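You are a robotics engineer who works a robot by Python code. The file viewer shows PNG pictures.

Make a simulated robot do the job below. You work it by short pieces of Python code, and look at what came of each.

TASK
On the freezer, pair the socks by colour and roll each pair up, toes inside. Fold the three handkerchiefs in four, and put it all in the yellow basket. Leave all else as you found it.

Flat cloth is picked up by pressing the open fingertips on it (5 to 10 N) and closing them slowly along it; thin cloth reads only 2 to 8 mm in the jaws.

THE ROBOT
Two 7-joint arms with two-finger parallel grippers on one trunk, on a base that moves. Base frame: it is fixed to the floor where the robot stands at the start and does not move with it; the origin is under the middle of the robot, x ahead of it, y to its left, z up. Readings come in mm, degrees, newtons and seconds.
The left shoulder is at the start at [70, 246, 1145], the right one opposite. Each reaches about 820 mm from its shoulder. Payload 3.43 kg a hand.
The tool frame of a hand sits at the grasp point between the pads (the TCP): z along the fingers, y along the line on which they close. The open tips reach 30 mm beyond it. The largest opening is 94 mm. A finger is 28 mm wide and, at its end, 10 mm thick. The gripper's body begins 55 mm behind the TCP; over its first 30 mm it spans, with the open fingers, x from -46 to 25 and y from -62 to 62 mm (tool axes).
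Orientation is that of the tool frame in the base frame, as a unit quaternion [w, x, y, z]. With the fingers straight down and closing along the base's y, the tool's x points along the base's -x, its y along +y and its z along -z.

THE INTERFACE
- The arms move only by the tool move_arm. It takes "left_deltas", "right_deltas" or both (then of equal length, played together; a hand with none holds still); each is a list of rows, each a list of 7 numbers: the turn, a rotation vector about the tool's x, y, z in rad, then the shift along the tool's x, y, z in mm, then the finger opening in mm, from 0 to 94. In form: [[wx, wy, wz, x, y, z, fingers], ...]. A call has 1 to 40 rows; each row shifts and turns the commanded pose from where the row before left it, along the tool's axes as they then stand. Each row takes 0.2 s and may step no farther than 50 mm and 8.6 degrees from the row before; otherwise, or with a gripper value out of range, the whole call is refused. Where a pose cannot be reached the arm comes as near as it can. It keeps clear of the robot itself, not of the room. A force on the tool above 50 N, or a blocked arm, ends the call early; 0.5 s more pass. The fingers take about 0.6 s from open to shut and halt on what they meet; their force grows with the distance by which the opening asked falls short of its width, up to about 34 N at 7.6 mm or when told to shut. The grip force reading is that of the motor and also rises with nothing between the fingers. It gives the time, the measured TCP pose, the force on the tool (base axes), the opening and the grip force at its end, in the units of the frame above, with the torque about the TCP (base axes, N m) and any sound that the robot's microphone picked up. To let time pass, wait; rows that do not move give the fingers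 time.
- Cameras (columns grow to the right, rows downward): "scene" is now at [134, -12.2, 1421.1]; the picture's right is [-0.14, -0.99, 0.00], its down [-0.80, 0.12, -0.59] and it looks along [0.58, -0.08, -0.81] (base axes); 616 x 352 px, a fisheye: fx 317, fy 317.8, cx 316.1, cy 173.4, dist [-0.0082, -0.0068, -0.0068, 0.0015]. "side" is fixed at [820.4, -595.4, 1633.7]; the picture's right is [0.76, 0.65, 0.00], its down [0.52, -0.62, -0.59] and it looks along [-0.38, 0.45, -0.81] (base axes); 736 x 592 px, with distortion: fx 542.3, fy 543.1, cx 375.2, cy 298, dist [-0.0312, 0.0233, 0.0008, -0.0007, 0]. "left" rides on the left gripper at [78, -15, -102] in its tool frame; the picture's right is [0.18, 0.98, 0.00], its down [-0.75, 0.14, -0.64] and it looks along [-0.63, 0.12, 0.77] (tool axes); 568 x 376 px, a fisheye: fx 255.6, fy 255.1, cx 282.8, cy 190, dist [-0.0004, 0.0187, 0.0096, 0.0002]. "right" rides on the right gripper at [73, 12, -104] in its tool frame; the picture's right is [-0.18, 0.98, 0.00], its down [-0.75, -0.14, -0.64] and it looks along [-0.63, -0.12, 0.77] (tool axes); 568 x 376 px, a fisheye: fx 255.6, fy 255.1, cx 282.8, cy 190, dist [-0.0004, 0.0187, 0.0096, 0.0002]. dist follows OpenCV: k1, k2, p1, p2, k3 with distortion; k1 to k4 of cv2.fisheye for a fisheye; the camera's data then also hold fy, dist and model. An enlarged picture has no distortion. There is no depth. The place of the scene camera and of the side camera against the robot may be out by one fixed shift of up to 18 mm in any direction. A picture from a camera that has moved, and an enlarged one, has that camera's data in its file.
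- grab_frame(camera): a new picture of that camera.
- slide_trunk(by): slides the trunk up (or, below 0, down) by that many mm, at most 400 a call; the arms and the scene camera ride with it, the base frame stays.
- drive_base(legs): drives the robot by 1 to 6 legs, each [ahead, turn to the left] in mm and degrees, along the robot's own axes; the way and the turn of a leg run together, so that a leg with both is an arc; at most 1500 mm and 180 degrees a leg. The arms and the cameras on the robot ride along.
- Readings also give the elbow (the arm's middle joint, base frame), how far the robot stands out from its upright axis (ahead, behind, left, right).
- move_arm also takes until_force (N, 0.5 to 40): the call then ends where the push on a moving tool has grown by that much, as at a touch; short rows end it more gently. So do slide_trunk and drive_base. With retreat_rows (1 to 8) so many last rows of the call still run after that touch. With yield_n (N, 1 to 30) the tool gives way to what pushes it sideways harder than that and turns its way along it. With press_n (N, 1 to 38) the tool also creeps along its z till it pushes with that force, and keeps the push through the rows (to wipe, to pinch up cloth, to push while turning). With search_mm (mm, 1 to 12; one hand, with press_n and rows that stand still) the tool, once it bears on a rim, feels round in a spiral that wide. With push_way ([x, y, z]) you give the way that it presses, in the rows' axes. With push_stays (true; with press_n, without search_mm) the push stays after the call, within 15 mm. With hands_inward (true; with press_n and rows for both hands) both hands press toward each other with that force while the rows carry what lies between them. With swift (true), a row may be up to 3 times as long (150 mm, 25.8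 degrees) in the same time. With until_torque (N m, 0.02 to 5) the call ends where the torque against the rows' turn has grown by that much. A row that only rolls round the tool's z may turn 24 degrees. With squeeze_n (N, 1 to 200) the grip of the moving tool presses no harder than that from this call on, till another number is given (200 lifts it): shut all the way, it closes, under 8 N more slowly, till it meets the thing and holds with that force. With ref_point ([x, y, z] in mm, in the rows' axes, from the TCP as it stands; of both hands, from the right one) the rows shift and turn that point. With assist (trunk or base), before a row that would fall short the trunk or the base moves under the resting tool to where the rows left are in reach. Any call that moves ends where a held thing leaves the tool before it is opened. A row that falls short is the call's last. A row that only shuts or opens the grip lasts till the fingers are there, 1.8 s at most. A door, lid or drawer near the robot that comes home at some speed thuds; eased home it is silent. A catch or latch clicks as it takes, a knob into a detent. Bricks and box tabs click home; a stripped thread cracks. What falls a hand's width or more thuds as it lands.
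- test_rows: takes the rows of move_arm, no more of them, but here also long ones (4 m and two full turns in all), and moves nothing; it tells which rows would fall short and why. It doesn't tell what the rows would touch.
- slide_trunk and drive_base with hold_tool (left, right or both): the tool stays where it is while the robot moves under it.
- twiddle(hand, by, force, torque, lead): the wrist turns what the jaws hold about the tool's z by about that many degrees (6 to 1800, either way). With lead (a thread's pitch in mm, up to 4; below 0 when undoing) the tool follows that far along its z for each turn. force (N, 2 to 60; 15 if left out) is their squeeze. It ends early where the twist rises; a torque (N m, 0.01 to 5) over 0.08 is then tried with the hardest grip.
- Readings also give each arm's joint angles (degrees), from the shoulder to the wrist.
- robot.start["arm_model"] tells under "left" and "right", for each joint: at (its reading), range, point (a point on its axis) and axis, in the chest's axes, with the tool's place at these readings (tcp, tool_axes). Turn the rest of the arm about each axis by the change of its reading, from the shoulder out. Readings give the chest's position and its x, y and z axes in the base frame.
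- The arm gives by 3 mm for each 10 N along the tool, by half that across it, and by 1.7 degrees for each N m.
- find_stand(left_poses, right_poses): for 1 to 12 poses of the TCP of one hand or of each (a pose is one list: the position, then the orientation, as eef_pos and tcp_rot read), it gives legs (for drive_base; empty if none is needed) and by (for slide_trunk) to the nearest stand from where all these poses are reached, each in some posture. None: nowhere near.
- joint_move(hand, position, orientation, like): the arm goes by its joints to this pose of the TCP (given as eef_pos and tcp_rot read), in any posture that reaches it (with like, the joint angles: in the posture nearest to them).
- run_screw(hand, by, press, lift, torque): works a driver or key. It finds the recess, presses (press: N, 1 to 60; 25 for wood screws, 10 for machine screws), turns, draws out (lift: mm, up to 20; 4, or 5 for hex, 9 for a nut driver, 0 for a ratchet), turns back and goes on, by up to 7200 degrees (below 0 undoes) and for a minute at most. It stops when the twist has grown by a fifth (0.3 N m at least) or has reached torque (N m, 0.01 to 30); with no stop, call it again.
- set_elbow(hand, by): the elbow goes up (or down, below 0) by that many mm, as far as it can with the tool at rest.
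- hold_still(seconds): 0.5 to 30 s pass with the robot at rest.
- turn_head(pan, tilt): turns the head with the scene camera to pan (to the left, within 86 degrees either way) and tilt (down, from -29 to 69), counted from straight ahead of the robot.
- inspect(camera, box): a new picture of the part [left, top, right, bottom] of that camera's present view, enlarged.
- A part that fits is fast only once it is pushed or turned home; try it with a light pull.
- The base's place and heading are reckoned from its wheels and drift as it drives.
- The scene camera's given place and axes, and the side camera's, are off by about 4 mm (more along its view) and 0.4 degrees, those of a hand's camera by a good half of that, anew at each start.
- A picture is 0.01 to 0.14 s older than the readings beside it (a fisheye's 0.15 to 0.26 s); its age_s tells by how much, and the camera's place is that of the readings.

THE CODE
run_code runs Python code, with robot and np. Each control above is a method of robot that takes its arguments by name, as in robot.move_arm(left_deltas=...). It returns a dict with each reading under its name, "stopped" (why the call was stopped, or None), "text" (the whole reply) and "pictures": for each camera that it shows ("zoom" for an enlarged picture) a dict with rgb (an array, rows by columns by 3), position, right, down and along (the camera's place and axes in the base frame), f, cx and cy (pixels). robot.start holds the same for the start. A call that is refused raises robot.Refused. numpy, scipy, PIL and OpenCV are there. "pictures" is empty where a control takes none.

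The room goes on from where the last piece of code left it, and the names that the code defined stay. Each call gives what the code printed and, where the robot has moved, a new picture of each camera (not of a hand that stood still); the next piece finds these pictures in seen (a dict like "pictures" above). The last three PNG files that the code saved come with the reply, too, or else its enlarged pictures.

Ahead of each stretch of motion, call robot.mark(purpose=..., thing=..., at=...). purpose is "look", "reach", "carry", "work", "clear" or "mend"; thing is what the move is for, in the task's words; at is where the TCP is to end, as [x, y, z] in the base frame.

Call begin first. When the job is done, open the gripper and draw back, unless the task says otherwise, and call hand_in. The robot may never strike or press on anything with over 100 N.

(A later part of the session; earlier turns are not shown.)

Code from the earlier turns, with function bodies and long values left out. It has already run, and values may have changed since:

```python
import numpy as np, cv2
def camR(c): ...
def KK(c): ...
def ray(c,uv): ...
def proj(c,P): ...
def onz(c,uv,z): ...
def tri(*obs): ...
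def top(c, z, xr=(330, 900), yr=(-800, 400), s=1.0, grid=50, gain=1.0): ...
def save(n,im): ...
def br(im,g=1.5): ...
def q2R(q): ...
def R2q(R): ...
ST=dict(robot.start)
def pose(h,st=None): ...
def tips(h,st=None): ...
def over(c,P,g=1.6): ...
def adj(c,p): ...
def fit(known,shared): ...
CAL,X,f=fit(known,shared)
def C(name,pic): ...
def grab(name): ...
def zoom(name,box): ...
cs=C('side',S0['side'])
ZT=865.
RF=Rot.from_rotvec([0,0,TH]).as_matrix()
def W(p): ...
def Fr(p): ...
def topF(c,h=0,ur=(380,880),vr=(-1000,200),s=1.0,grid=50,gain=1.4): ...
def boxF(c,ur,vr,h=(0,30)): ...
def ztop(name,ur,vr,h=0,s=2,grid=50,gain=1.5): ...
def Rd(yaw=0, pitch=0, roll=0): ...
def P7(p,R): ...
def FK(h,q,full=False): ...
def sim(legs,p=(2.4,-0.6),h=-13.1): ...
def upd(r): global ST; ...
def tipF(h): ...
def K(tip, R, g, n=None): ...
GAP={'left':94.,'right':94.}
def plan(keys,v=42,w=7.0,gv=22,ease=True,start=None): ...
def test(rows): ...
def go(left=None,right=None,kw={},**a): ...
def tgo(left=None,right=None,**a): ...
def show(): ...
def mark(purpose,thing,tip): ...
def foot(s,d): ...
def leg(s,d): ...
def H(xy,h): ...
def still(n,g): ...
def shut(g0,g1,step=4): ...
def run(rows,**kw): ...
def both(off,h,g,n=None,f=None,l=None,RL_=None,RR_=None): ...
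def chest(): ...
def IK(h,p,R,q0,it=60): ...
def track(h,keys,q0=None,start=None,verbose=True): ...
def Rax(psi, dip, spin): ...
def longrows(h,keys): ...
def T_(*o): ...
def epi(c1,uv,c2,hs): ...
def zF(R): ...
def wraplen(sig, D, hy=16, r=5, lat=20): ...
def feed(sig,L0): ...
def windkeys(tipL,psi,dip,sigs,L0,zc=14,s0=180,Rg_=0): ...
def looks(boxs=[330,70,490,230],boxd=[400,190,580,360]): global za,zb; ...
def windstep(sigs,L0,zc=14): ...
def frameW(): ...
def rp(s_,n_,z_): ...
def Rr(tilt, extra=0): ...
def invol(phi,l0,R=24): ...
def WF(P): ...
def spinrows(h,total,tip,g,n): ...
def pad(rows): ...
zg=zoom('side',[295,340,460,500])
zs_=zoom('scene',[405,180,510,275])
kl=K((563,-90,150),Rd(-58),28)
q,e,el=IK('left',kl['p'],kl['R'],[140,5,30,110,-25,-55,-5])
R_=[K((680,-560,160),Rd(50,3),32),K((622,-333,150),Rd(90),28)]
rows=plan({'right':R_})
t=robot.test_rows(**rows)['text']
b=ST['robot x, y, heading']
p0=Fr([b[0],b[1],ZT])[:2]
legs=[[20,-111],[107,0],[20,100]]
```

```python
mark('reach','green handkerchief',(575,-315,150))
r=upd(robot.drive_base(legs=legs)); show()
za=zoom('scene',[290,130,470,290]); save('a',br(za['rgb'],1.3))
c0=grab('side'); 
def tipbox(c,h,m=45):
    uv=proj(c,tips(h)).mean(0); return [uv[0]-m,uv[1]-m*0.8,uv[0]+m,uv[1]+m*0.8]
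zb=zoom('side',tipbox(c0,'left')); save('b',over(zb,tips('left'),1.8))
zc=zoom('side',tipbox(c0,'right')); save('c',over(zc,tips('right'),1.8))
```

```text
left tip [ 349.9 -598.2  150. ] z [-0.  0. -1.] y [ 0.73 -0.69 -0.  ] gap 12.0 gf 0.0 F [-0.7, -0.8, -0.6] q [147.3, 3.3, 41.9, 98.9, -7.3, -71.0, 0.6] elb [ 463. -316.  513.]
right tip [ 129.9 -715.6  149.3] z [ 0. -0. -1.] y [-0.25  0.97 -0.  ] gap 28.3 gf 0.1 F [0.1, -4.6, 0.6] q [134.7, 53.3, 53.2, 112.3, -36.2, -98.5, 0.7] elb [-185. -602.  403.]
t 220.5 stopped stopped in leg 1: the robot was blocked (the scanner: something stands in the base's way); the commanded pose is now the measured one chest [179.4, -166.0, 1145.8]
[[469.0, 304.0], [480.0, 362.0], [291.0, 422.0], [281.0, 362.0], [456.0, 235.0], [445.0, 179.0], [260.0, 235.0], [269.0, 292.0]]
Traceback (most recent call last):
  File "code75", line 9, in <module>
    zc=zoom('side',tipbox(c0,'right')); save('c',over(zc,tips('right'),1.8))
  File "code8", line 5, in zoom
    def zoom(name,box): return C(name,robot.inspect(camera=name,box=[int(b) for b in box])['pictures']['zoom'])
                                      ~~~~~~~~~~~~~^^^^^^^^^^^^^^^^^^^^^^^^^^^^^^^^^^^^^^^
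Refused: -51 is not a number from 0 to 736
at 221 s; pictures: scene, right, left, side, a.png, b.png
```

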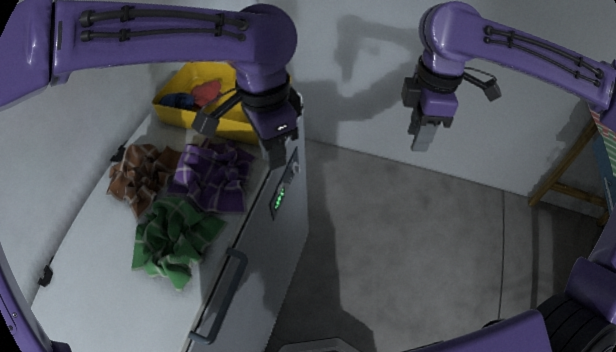

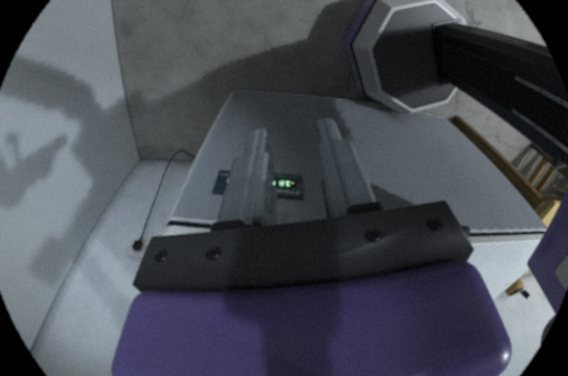

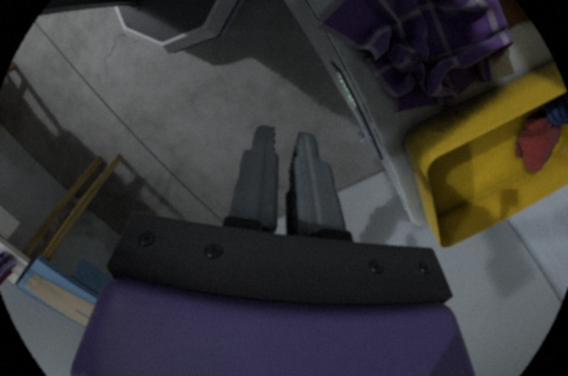

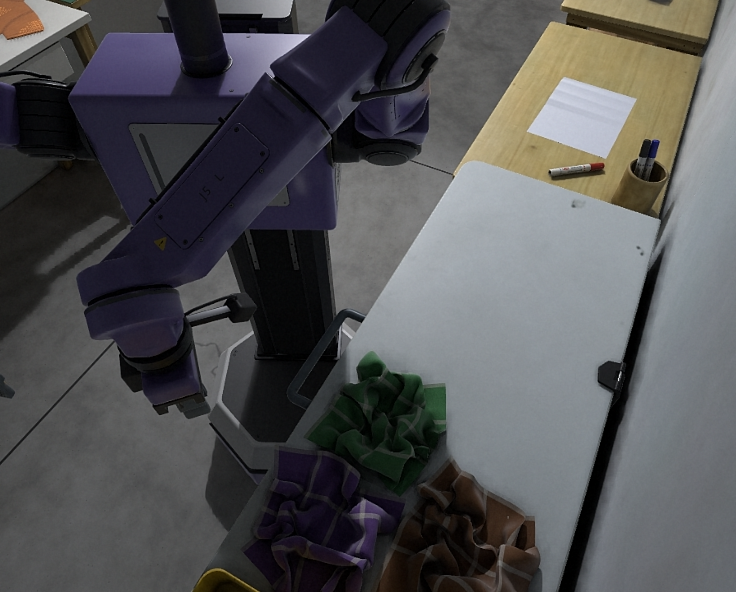

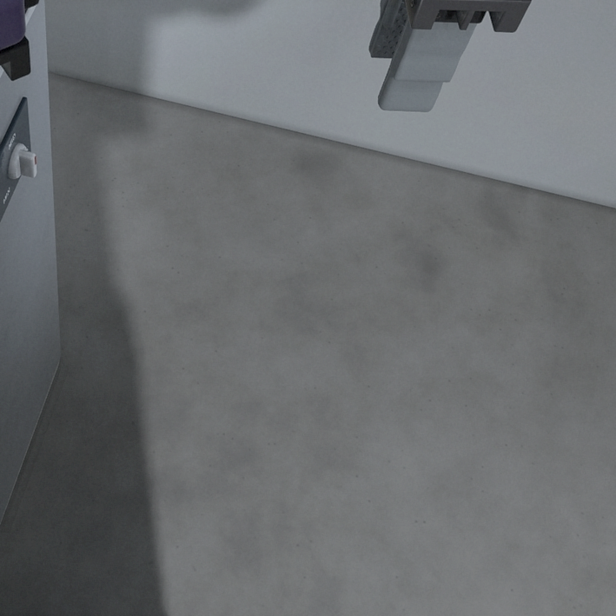

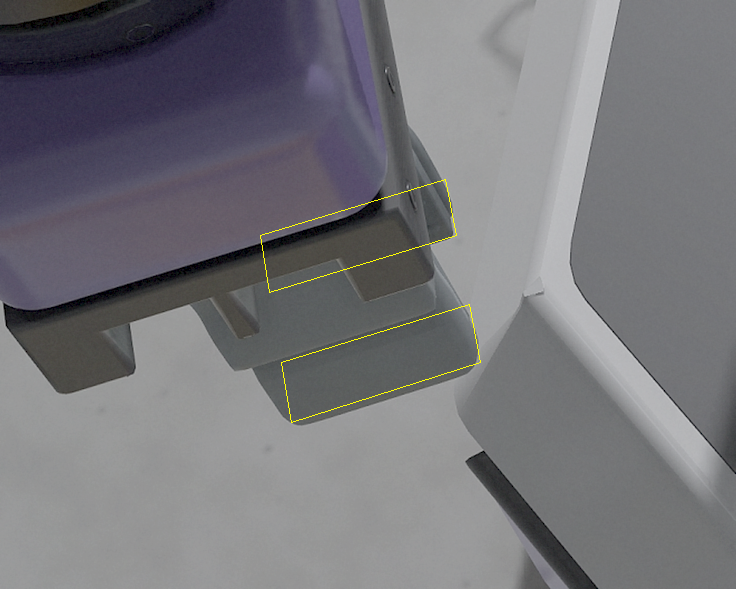

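```python
b=ST['robot x, y, heading']; p0=Fr([b[0],b[1],ZT])[:2]; h0=b[2]-13; print(p0,h0)
legs=[[-44,0],[0,float(-90-h0)],[166,0],[0,90],[14,0]]; print(sim(legs,p0,h0))
mark('mend','green handkerchief',(575,-315,150))
r=upd(robot.drive_base(legs=legs)); show()
c0=grab('side')
if not ST['stopped']:
    za=zoom('scene',[290,130,470,290]); save('a',br(za['rgb'],1.3))
    zb=zoom('side',tipbox(c0,'left')); save('b',over(zb,tips('left'),1.8))
    zc=zoom('side',tipbox(c0,'right')); save('c',over(zc,tips('right'),1.8))
```

```text
[ 137.02550172 -200.87237709] -64.3
(array([ 131.9, -327.2]), -0.0)
left tip [ 193.9 -605.6  150. ] z [-0.  0. -1.] y [ 0.47 -0.88 -0.  ] gap 12.0 gf 0.1 F [-1.2, -0.8, -0.9] q [147.3, 3.3, 41.9, 98.9, -7.3, -71.0, 0.6] elb [ 391. -375.  513.]
right tip [ -52.  -646.9  149.3] z [ 0. -0. -1.] y [ 0.07  1.   -0.  ] gap 28.3 gf 0.1 F [-1.1, -4.0, 0.5] q [134.7, 53.3, 53.2, 112.3, -36.2, -98.5, 0.7] elb [-314. -439.  403.]
t 226.6 stopped stopped in leg 2: the robot was blocked (the scanner: something stands in the base's way); the commanded pose is now the measured one chest [151.9, -131.8, 1145.8]
at 227 s; pictures: scene, right, left, side
```

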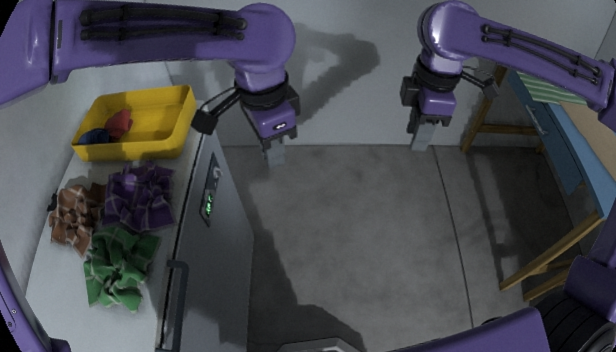

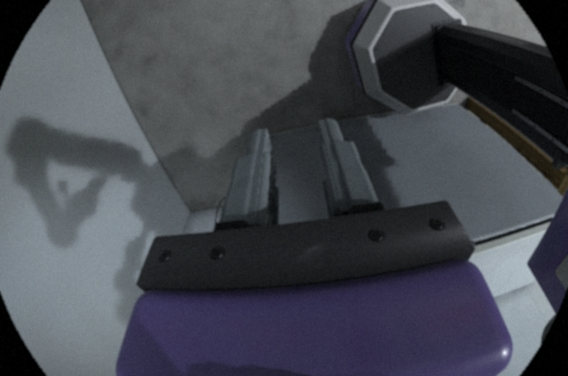

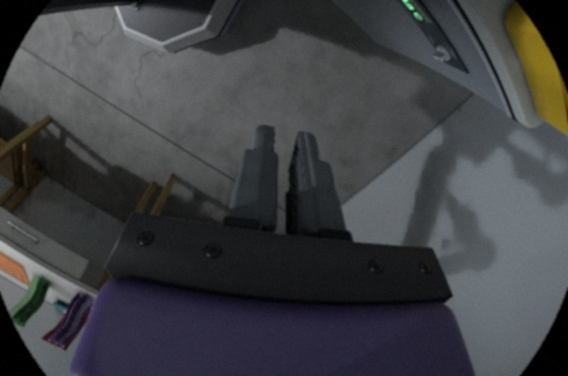

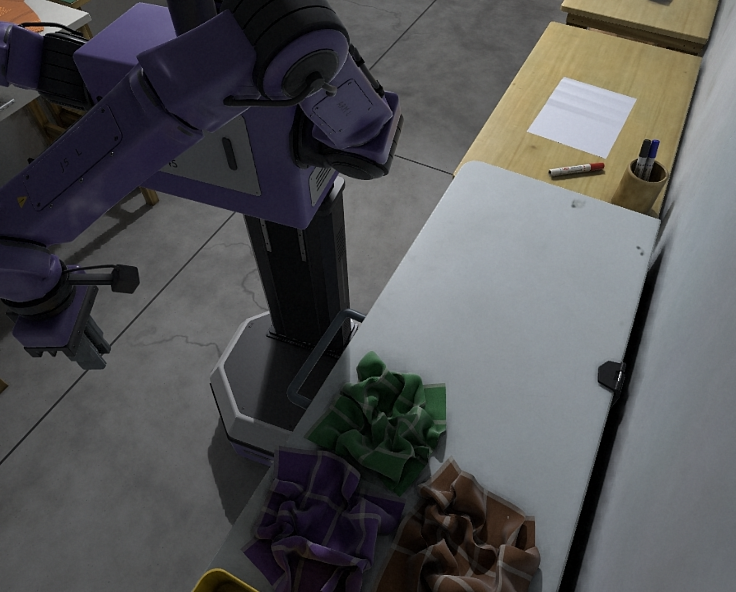

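```python
b=ST['robot x, y, heading']; p0=Fr([b[0],b[1],ZT])[:2]; h0=b[2]-13; print(p0,h0)
legs=[[0,float(45-h0)],[-195,12],[0,-57],[125,0]]; print(sim(legs,p0,h0))
e_,h_=sim(legs[:3],p0,h0); legs[1][0]=float(-195*( -330-p0[1])/(e_[1]-p0[1])); e_,h_=sim(legs[:3],p0,h0); legs[3][0]=float(128-e_[0]); print(legs,sim(legs,p0,h0))
mark('mend','green handkerchief',(575,-315,150))
r=upd(robot.drive_base(legs=legs)); show()
c0=grab('side')
if not ST['stopped']:
    za=zoom('scene',[290,130,470,290]); save('a',br(za['rgb'],1.3))
    zb=zoom('side',tipbox(c0,'left')); save('b',over(zb,tips('left'),1.8))
    zc=zoom('side',tipbox(c0,'right')); save('c',over(zc,tips('right'),1.8))
```

```text
[ 117.00905896 -163.10159448] -82.7
(array([ 119.5, -314.4]), -0.0)
[[0, 127.7], [-215.1059620525925, 12], [0, -57], [146.1, 0]] (array([ 128., -330.]), -0.0)
left tip [ 579.4 -307.6  150.4] z [-0.  0. -1.] y [ 0.93  0.36 -0.  ] gap 12.0 gf 0.0 F [0.8, -1.3, -0.7] q [147.3, 3.2, 41.8, 98.9, -7.3, -71.0, 0.5] elb [375. -84. 513.]
right tip [ 590.3 -556.8  150. ] z [ 0.  0. -1.] y [-0.98  0.19 -0.  ] gap 28.3 gf 0.1 F [3.6, -1.0, -0.1] q [134.9, 53.2, 53.0, 112.3, -36.2, -98.4, 0.6] elb [ 352. -791.  404.]
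t 237.8 stopped None chest [200.6, -290.8, 1145.8]
[[408.0, 231.0], [467.0, 236.0], [467.0, 369.0], [407.0, 364.0], [338.0, 225.0], [280.0, 220.0], [276.0, 353.0], [336.0, 358.0]]
[[230.0, 311.0], [174.0, 268.0], [297.0, 118.0], [352.0, 159.0], [391.0, 437.0], [449.0, 482.0], [569.0, 323.0], [511.0, 280.0]]
at 238 s; pictures: scene, right, left, side, a.png, b.png, c.png
```

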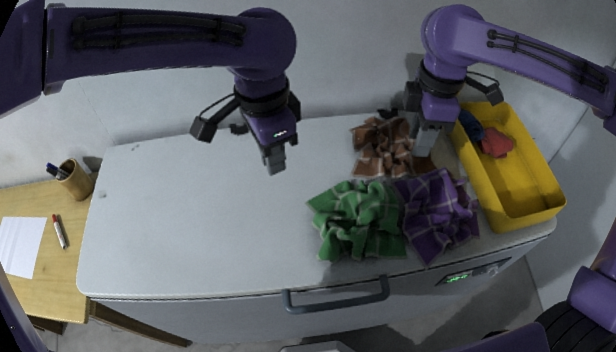

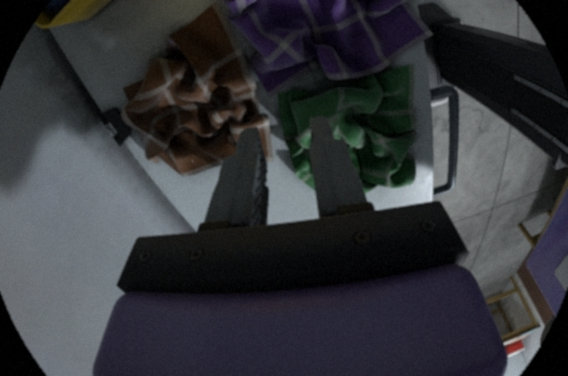

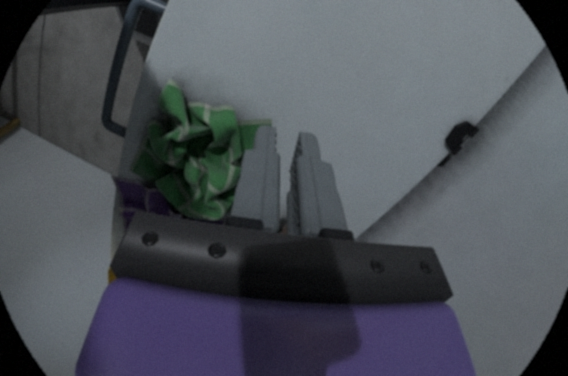

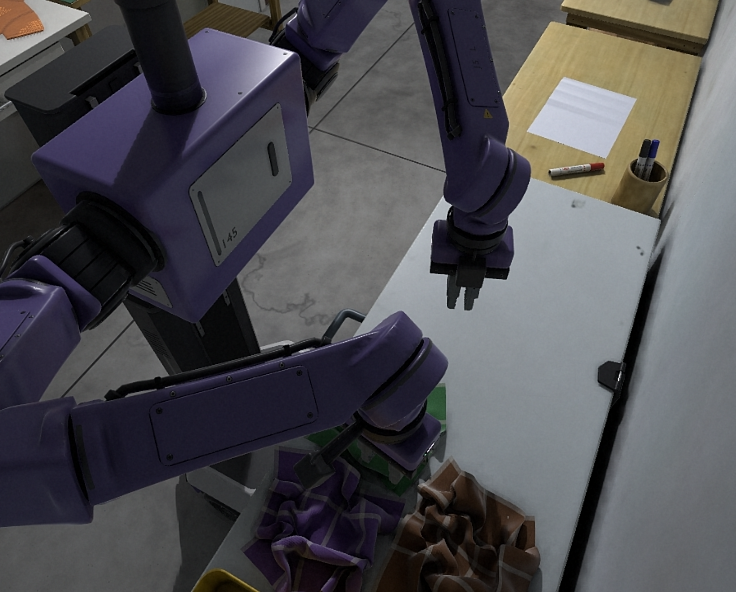

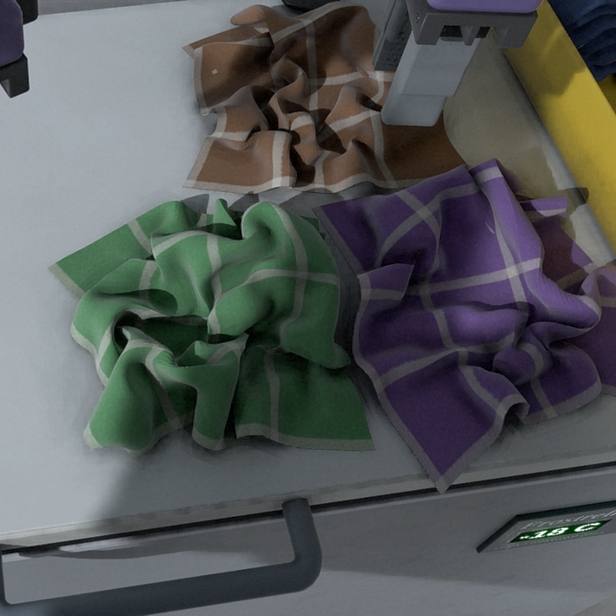

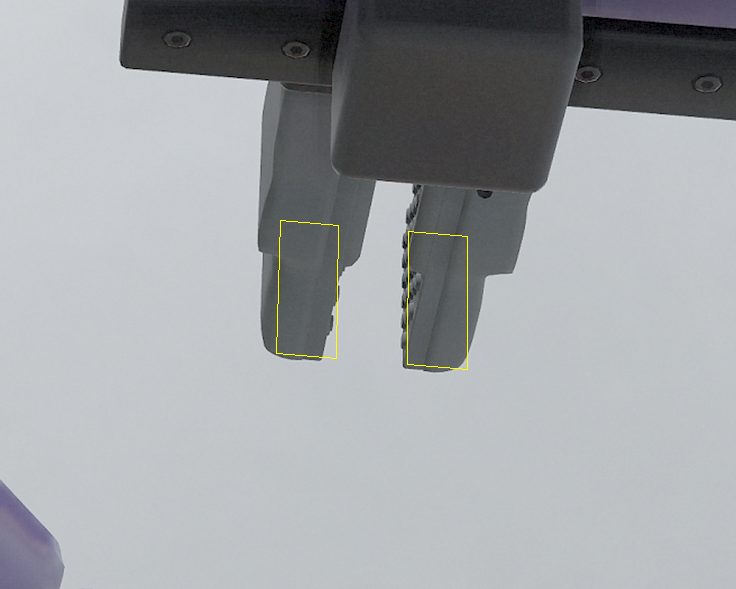

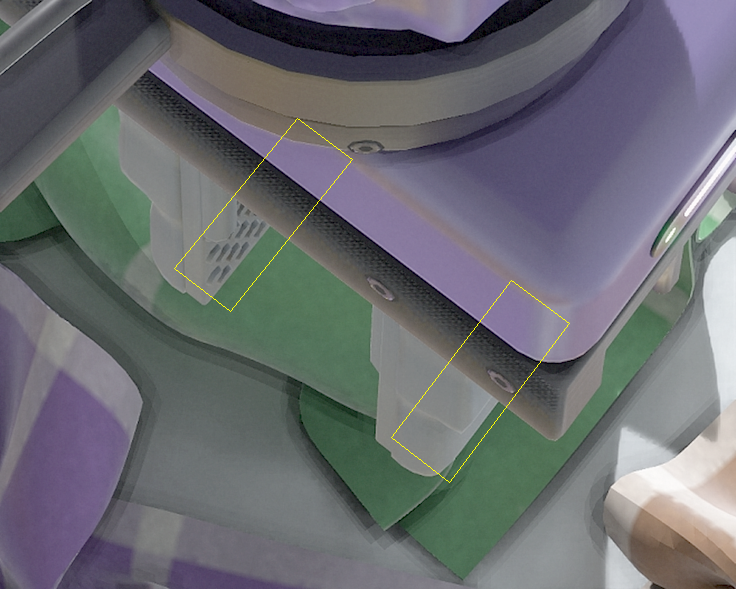

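```python
zr=zoom('right',[200,0,450,170]); save('a',br(zr['rgb'],1.6))
zl=zoom('left',[200,80,300,180]); save('b',br(zl['rgb'],1.6))
print('side  gFL',Fr(onz(zg,[(617,158)],ZT+2)).round(1),'gNR',Fr(onz(zg,[(95,355)],ZT+2)).round(1),'bNL',Fr(onz(zg,[(640,424)],ZT+2)).round(1))
print('scene gFL',Fr(onz(za,[(49,266)],ZT+2)).round(1),'gNR',Fr(onz(za,[(375,450)],ZT+2)).round(1),'bNL',Fr(onz(za,[(183,186)],ZT+2)).round(1))
print(Fr(proj_:=tips('left')).round(1)[[3,7]],Fr(onz(zb,[(404,368),(321,361)],tips('left')[0,2])).round(1))
print(Fr(tips('right')).round(1)[[0,4]],Fr(onz(zc,[(205,305),(378,437)],tips('right')[0,2])).round(1))
```

```text
side  gFL [[ 594.  -356.5    2. ]] gNR [[ 442.8 -531.5    2. ]] bNL [[ 646.5 -458.9    2. ]]
scene gFL [[ 594.2 -353.6    2. ]] gNR [[ 443.  -527.9    2. ]] bNL [[ 645.8 -454.9    2. ]]
[[ 590.  -318.5  150.4]
 [ 578.8 -322.8  150.4]] [[ 589.8 -319.5  150.4]
 [ 576.9 -324.6  150.4]]
[[ 573.7 -567.8  149.9]
 [ 601.5 -573.3  150. ]] [[ 570.2 -568.6  149.9]
 [ 599.9 -574.1  149.9]]
at 238 s; pictures: a.png, b.png
```

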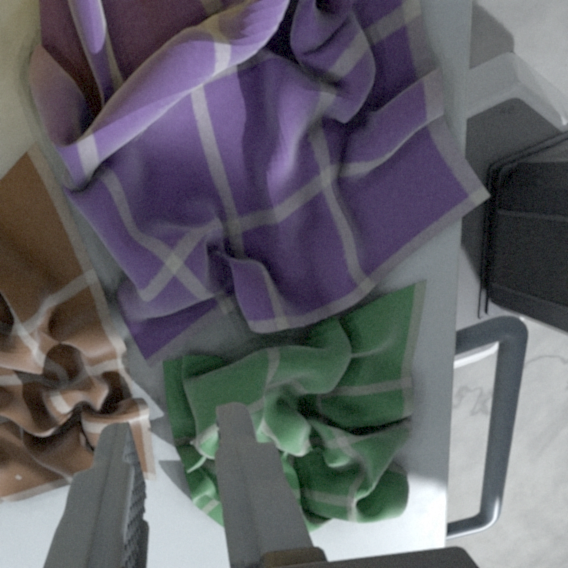

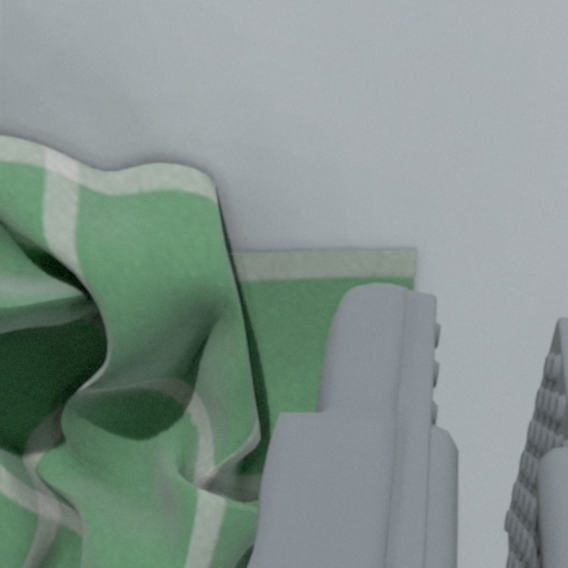

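```python
print('left gFL',Fr(onz(zl,[(416,248),(232,254)],ZT+2)).round(1))
print('right gNR',Fr(onz(zr,[(425,281)],ZT+2)).round(1),'gFR',Fr(onz(zr,[(163,361)],ZT+2)).round(1),'pFL',Fr(onz(zr,[(146,361)],ZT+2)).round(1),'pNL',Fr(onz(zr,[(489,196)],ZT+1)).round(1))
CAL['side'][:3]+=RF@np.array([1.5,1.5,0])
print('far edge',Fr(onz(zg,[(617,158),(620,300)],ZT+2)).round(1),'left edge',Fr(onz(zg,[(535,164)],ZT+2)).round(1))
```

```text
left gFL [[ 593.7 -353.5    2. ]
 [ 558.7 -376.9    2. ]]
right gNR [[ 444.2 -527.5    2. ]] gFR [[ 605.6 -541.4    2. ]] pFL [[ 616.1 -545.5    2. ]] pNL [[ 412.3 -557.     1. ]]
far edge [[ 594.  -356.5    2. ]
 [ 619.8 -415.     2. ]] left edge [[ 564.3 -374.8    2. ]]
at 238 s; pictures: none, as the robot has not moved
```

```python
def pinch(h,xy,R,g=24,h0=3.5,via=None,force=7,other=None):
    ks=(via or [])+[K(H(xy,22),R,g),K(H(xy,h0),R,g,1.5)]
    keys={h:ks}
    rows=plan(keys); t=robot.test_rows(**rows)['text']
    if 'every row' not in t: print(t); return False
    run(rows)
    run({h+'_deltas':still(3,g)+shut(g,0,3.5)+still(1,0)},press_n=force); show(); return True
GAP['left']=12.;GAP['right']=28.
RL=Rd(-64); c1=np.array([583.7,-377.6])
mark('reach','green handkerchief',H(c1,0))
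if pinch('left',c1,RL,23,via=[K((583,-368,60),RL,23)]):
    mark('work','green handkerchief',(600,-215,50))
    go(left=[K((584,-372,25),RL,0,2)]); show()
    zl=zoom('left',[190,40,380,220]); save('a',br(zl['rgb'],1.6))
```

```text
>> stops so far: 2
>> stops so far: 2
left tip [ 584.2 -378.     1.7] z [ 0.  0. -1.] y [0.9  0.44 0.  ] gap 0.0 gf 26.4 F [0.5, -1.1, 7.2] q [127.9, -13.5, 38.8, 88.5, -17.3, -54.1, 8.0] elb [ 433. -167.  434.]
right tip [ 590.6 -557.   149.8] z [ 0.  0. -1.] y [-0.98  0.19 -0.  ] gap 28.3 gf 0.0 F [3.8, -1.8, 1.0] q [134.8, 53.2, 53.0, 112.4, -36.3, -98.3, 0.6] elb [ 353. -792.  404.]
t 242.2 stopped None chest [201.0, -290.9, 1146.6]
>> stops so far: 2
left tip [ 584.5 -371.5   21.5] z [-0. -0. -1.] y [ 0.9   0.44 -0.  ] gap 0.0 gf 26.6 F [0.3, -1.0, -1.0] q [130.8, -11.5, 39.7, 90.4, -16.2, -55.8, 7.8] elb [ 427. -157.  447.]
right tip [ 591.3 -556.9  149.5] z [ 0.  0. -1.] y [-0.98  0.19 -0.  ] gap 28.3 gf 0.0 F [3.8, -2.1, 0.7] q [134.8, 53.2, 53.0, 112.4, -36.3, -98.3, 0.6] elb [ 352. -791.  404.]
t 243.3 stopped None chest [201.9, -290.7, 1146.6]
at 243 s; pictures: scene, left, side, a.png
```

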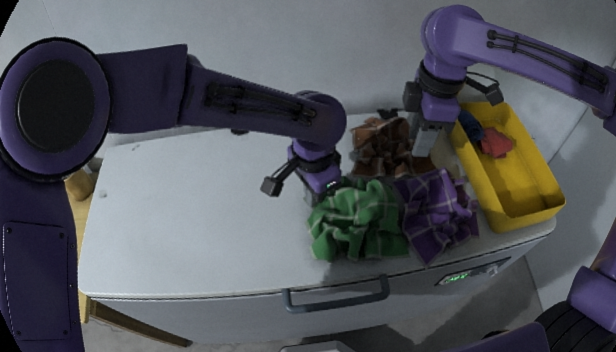

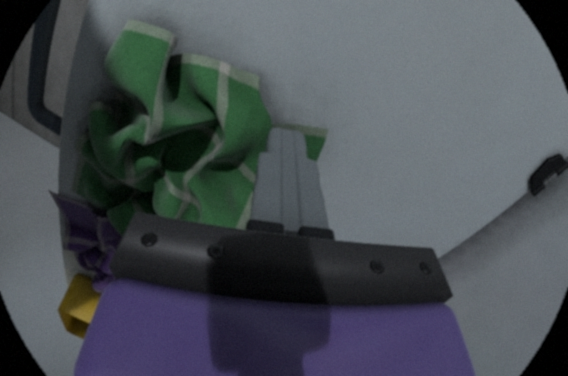

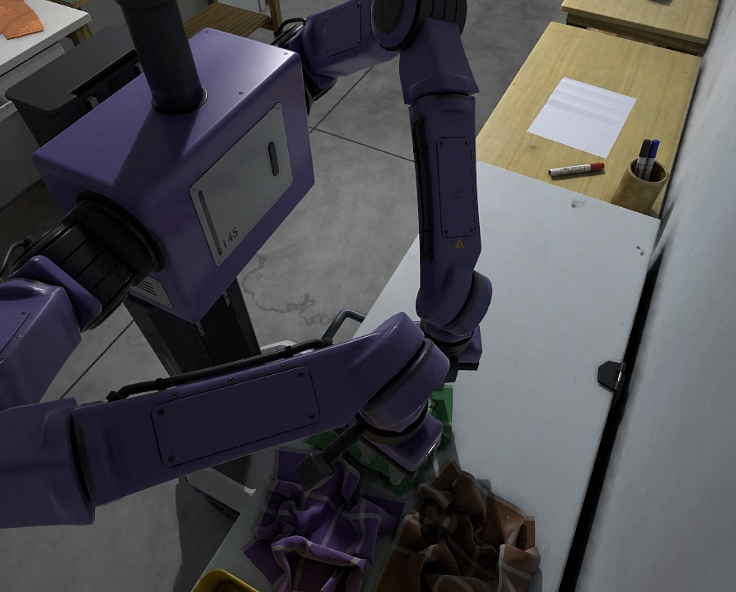

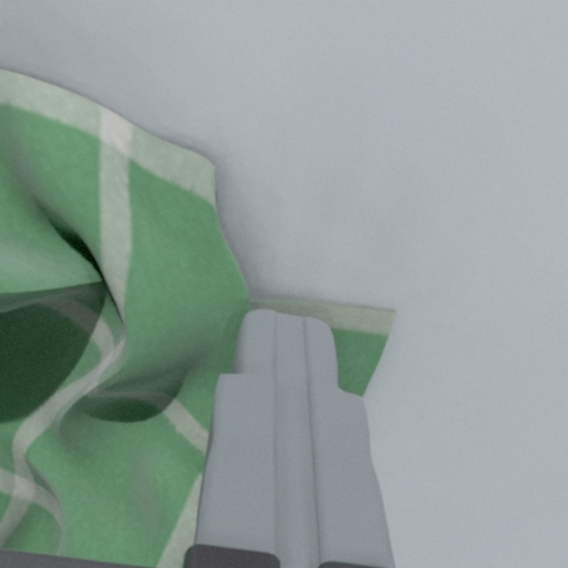

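```python
print(Fr(onz(zl,[(395,312),(248,300),(368,392)],ZT+1.5)).round(1))
za=zoom('scene',[290,160,380,250]); save('a',br(za['rgb'],1.5))
zb=zoom('side',[400,360,480,450]); save('b',br(zb['rgb'],2))
```

```text
[[ 607.1 -350.3    1.5]
 [ 575.  -370.1    1.5]
 [ 617.8 -372.6    1.5]]
at 243 s; pictures: a.png, b.png
```

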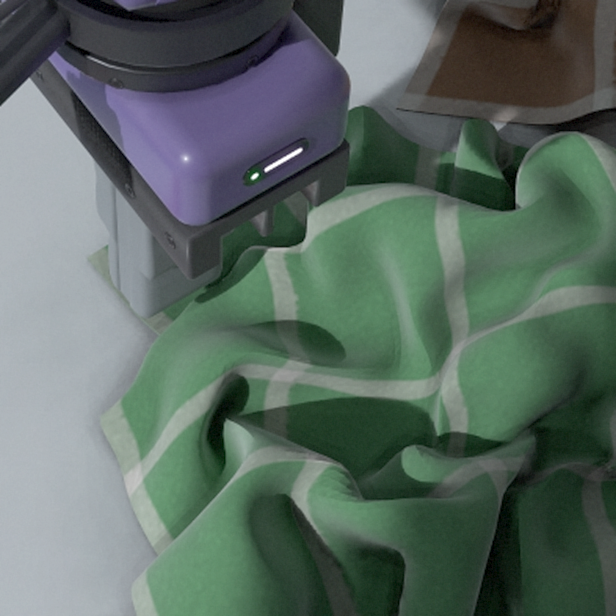

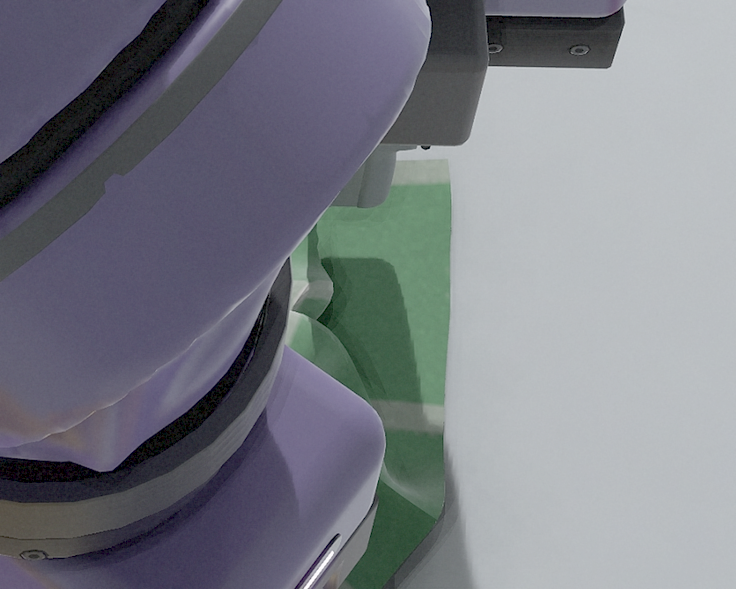

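```python
def run(rows,**kw):
    n=len(next(iter(rows.values())));k=int(np.ceil(n/40));m=int(np.ceil(n/k))
    for i in range(0,n,m):
        r=upd(robot.move_arm(**{h:x[i:i+m] for h,x in rows.items()},**kw))
        for h,x in rows.items(): GAP[h[:-7]]=x[i:i+m][-1][6]
        extra=[l for l in r['text'].split('\n') if not any(l.startswith(a) for a in('time_s','left_','right_','trunk travel','robot x','stands out','chest','head pan','left joints','right joints','stops so'))]
        if extra: print('>>',' | '.join(extra))
        if r['stopped']: print('STOPPED',r['stopped']); break
    return r
def drag(paths,force=4,pre=2,v=30):
    # paths: hand -> list of (xy,R,g); level rows from the present height, pressing all the way
    keys={h:[K(H(xy,tipF(h)[2]),R,g) for xy,R,g in p] for h,p in paths.items()}
    rows=plan(keys,v=v,w=5)
    rows={h:still(pre,GAP[h[:-7]])+r for h,r in rows.items()}
    t=robot.test_rows(**rows)['text']
    if 'every row' not in t: print(t); return False
    run(rows,press_n=force); return True
mark('mend','green handkerchief',(625,-150,0))
go(left=[K((601.5,-370,14),RL,4,1),K((601.5,-370,2.5),RL,4,1.5)])
drag({'left':[((622,-320),Rd(-75),4),((632,-150),Rd(-92),4)]}); show()
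save('a',ztop('scene',(410,760),(-600,-80),h=4,s=2,gain=1.4))
save('b',ztop('side',(410,760),(-600,-80),h=4,s=2,gain=1.7))
```

```text
left tip [ 631.2 -151.     1.2] z [ 0.  0. -1.] y [ 1.   -0.03  0.  ] gap 4.0 gf 0.0 F [0.4, -2.9, 3.5] q [130.2, 19.4, 26.8, 101.9, -34.7, -53.2, -35.1] elb [429.   3. 441.]
right tip [ 590.8 -557.3  149.6] z [ 0.  0. -1.] y [-0.98  0.2  -0.  ] gap 28.3 gf 0.1 F [4.0, -1.5, -0.1] q [134.8, 53.2, 53.0, 112.4, -36.3, -98.3, 0.5] elb [ 352. -791.  404.]
t 247.4 stopped None chest [201.4, -291.2, 1146.6]
at 247 s; pictures: scene, left, side, a.png, b.png
```

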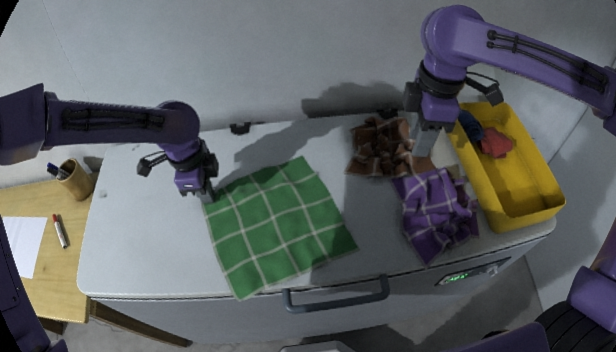

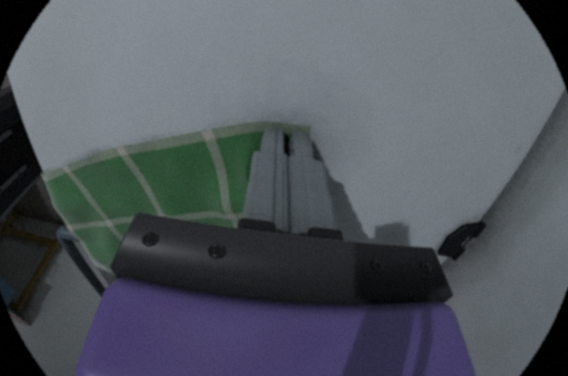

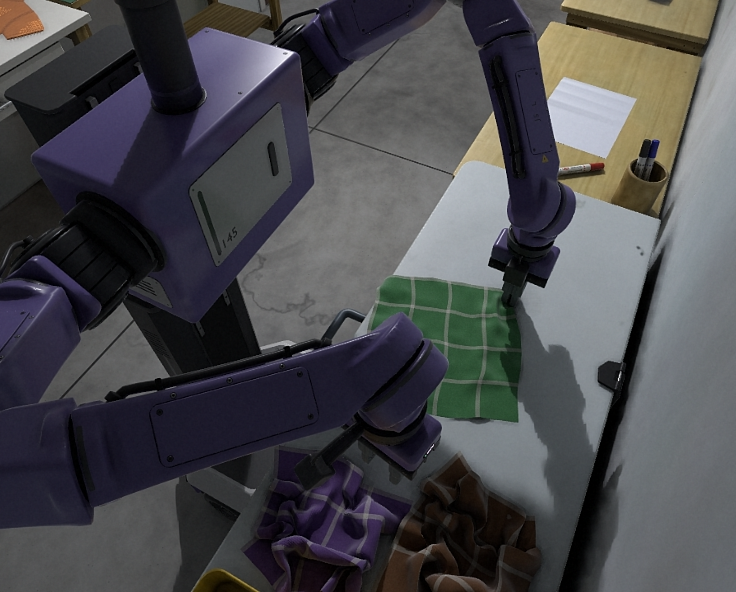

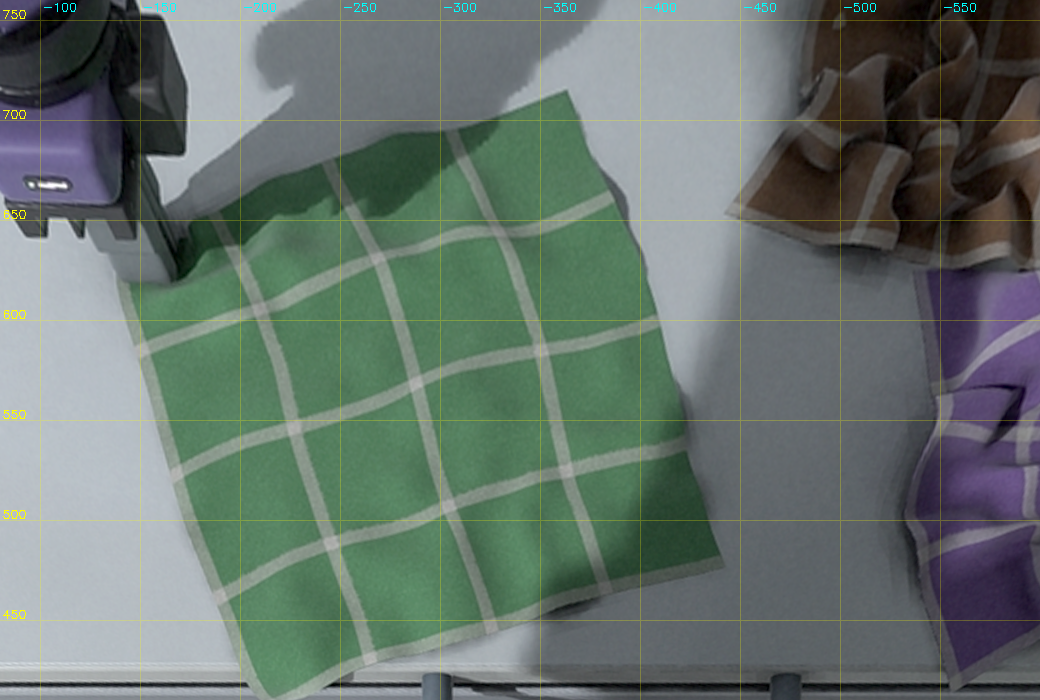

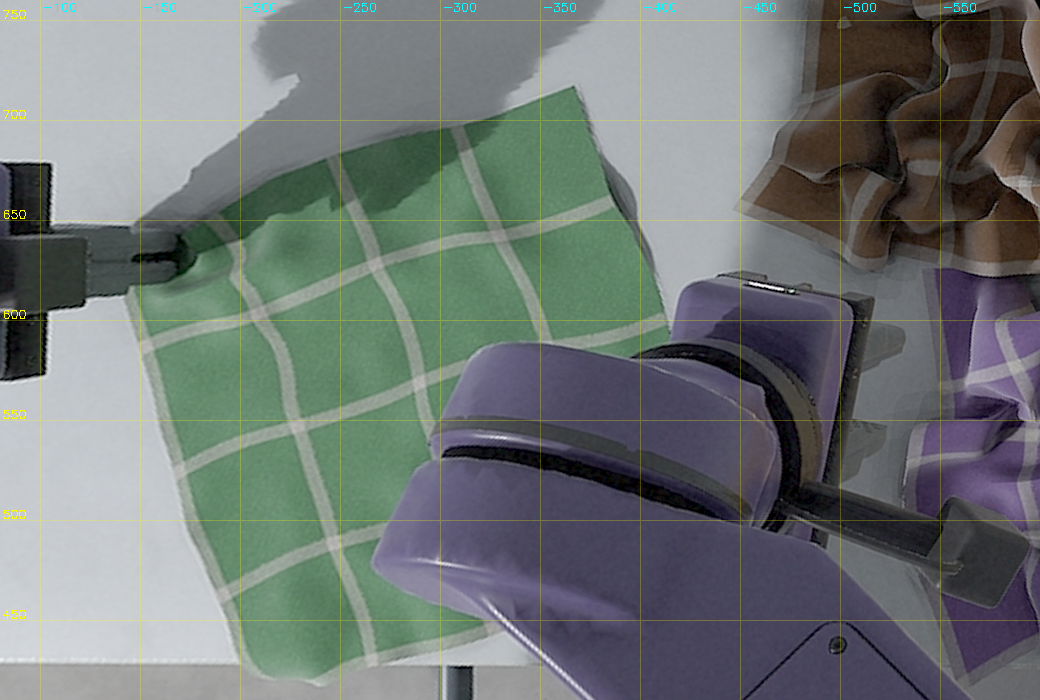

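```python
mark('work','green handkerchief',(700,-152,0))
drag({'left':[((700,-152),Rd(-92),4)]},pre=1)
mark('reach','green handkerchief',(672,-370,0))
go([K((698,-152,16),Rd(-91),10,1),K((685,-152,30),Rd(-90),40,2)],[K((610,-520,135),Rd(82),32),K((665,-400,70),Rd(90),40)]); show()
save('a',ztop('scene',(410,780),(-480,-60),h=2,s=2.2,gain=1.4))
save('b',ztop('side',(410,780),(-480,-60),h=2,s=2.2,gain=1.7))
```

```text
left tip [ 685.6 -151.5   28.1] z [ 0. -0. -1.] y [1. 0. 0.] gap 40.0 gf 0.0 F [0.7, -1.4, -1.0] q [126.4, 17.5, 29.8, 87.9, -26.4, -63.1, -38.2] elb [441.  -7. 428.]
right tip [ 665.1 -399.4   69.8] z [ 0.  0. -1.] y [-1.  0.  0.] gap 40.4 gf 0.0 F [3.7, -2.0, -0.1] q [113.7, 21.0, 60.4, 86.9, -40.8, -85.8, -8.4] elb [ 465. -652.  381.]
t 250.7 stopped None chest [201.7, -290.7, 1146.9]
at 251 s; pictures: scene, right, left, side, a.png, b.png
```

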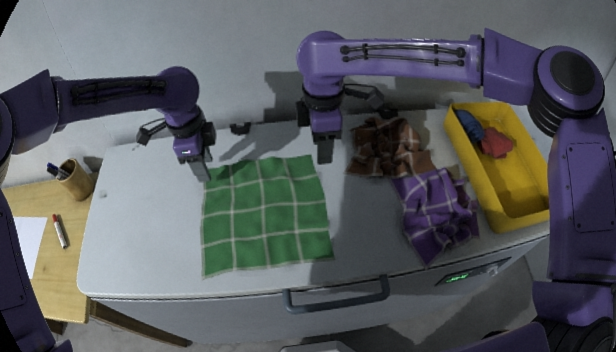

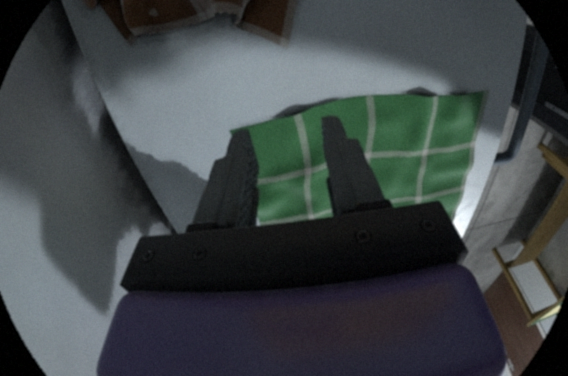

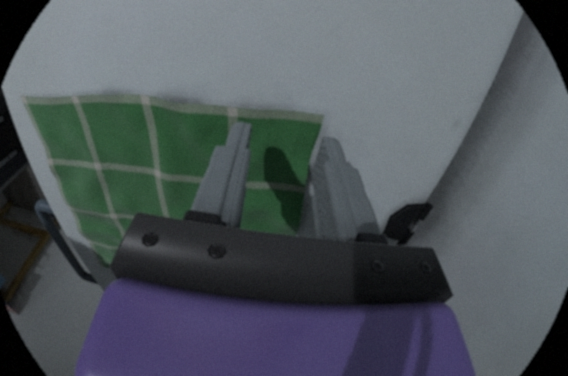

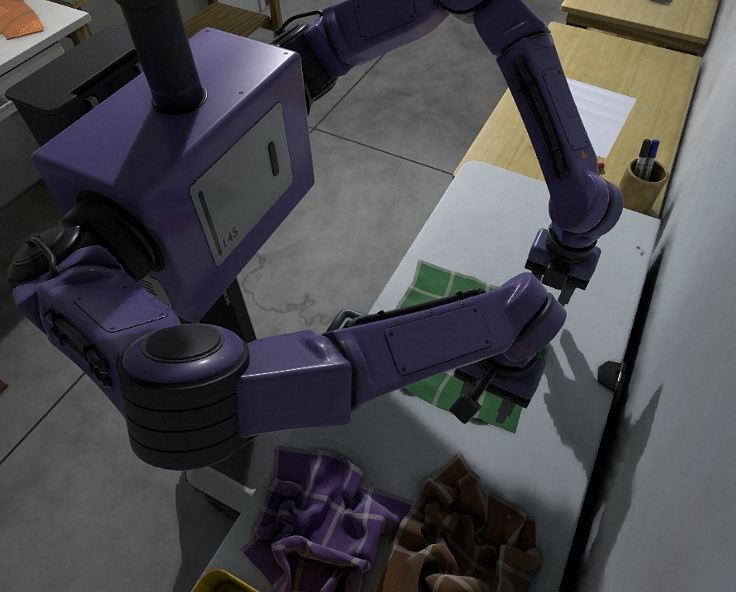

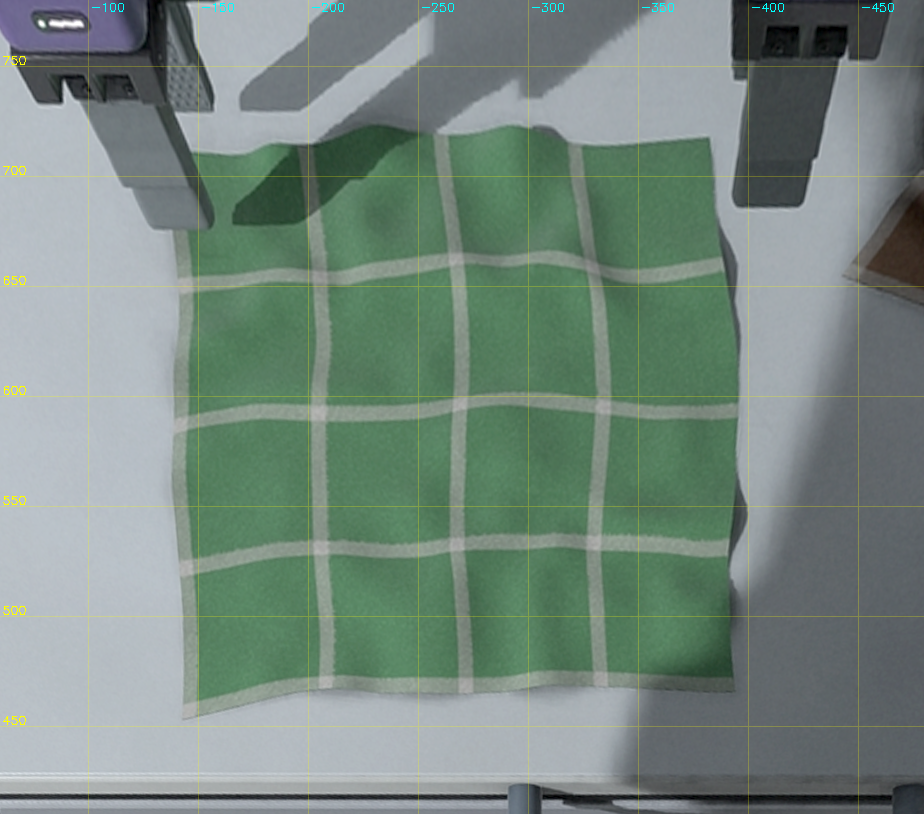

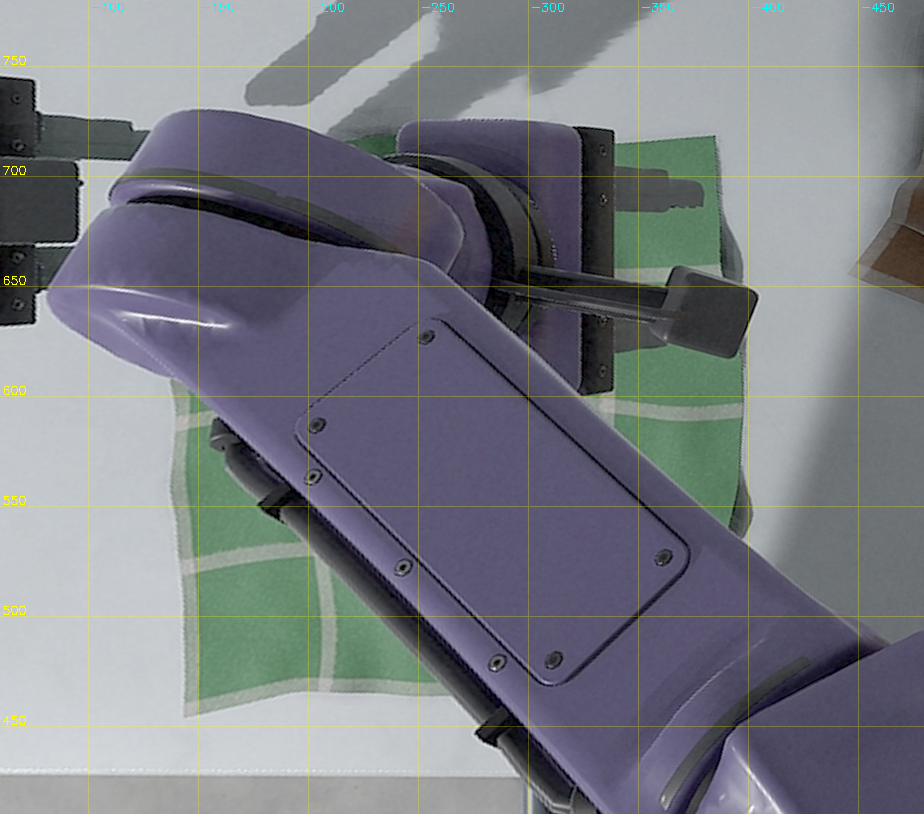

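```python
def pinch2(pl,RL,pr,RR,g=42,force=7,hv=22):
    L=[K(H(pl,hv),RL,g),K(H(pl,3),RL,g,1.5)];R_=[K(H(pr,hv),RR,g),K(H(pr,3),RR,g,1.5)]
    rows=plan({'left':L,'right':R_}); t=robot.test_rows(**rows)['text']
    if 'every row' not in t: print(t); return False
    run(rows); rs=still(3,g)+shut(g,0,3.5)+still(1,0)
    run({'left_deltas':rs,'right_deltas':rs},press_n=force); show(); return True
RL,RR=Rd(-90),Rd(90); pl,pr=np.array([676,-156.]),np.array([682,-369.])
pinch2(pl,RL,pr,RR)
zl=zoom('left',[190,40,380,220]); save('a',br(zl['rgb'],1.6))
zr=zoom('right',[190,40,380,220]); save('b',br(zr['rgb'],1.6))
```

```text
left tip [ 675.1 -156.7    1.2] z [ 0.  0. -1.] y [ 1. -0.  0.] gap 1.9 gf 21.3 F [-0.2, -2.2, 7.1] q [124.3, 16.2, 28.7, 89.3, -28.6, -58.6, -38.2] elb [448. -13. 419.]
right tip [ 681.5 -369.     1.9] z [ 0.  0. -1.] y [-1.   -0.01 -0.  ] gap 2.1 gf 17.5 F [4.3, -1.6, 5.4] q [104.5, 13.3, 59.3, 77.4, -46.3, -79.6, -11.4] elb [ 485. -615.  339.]
t 260.6 stopped None chest [200.2, -291.1, 1146.7]
at 261 s; pictures: scene, right, left, side, a.png, b.png
```

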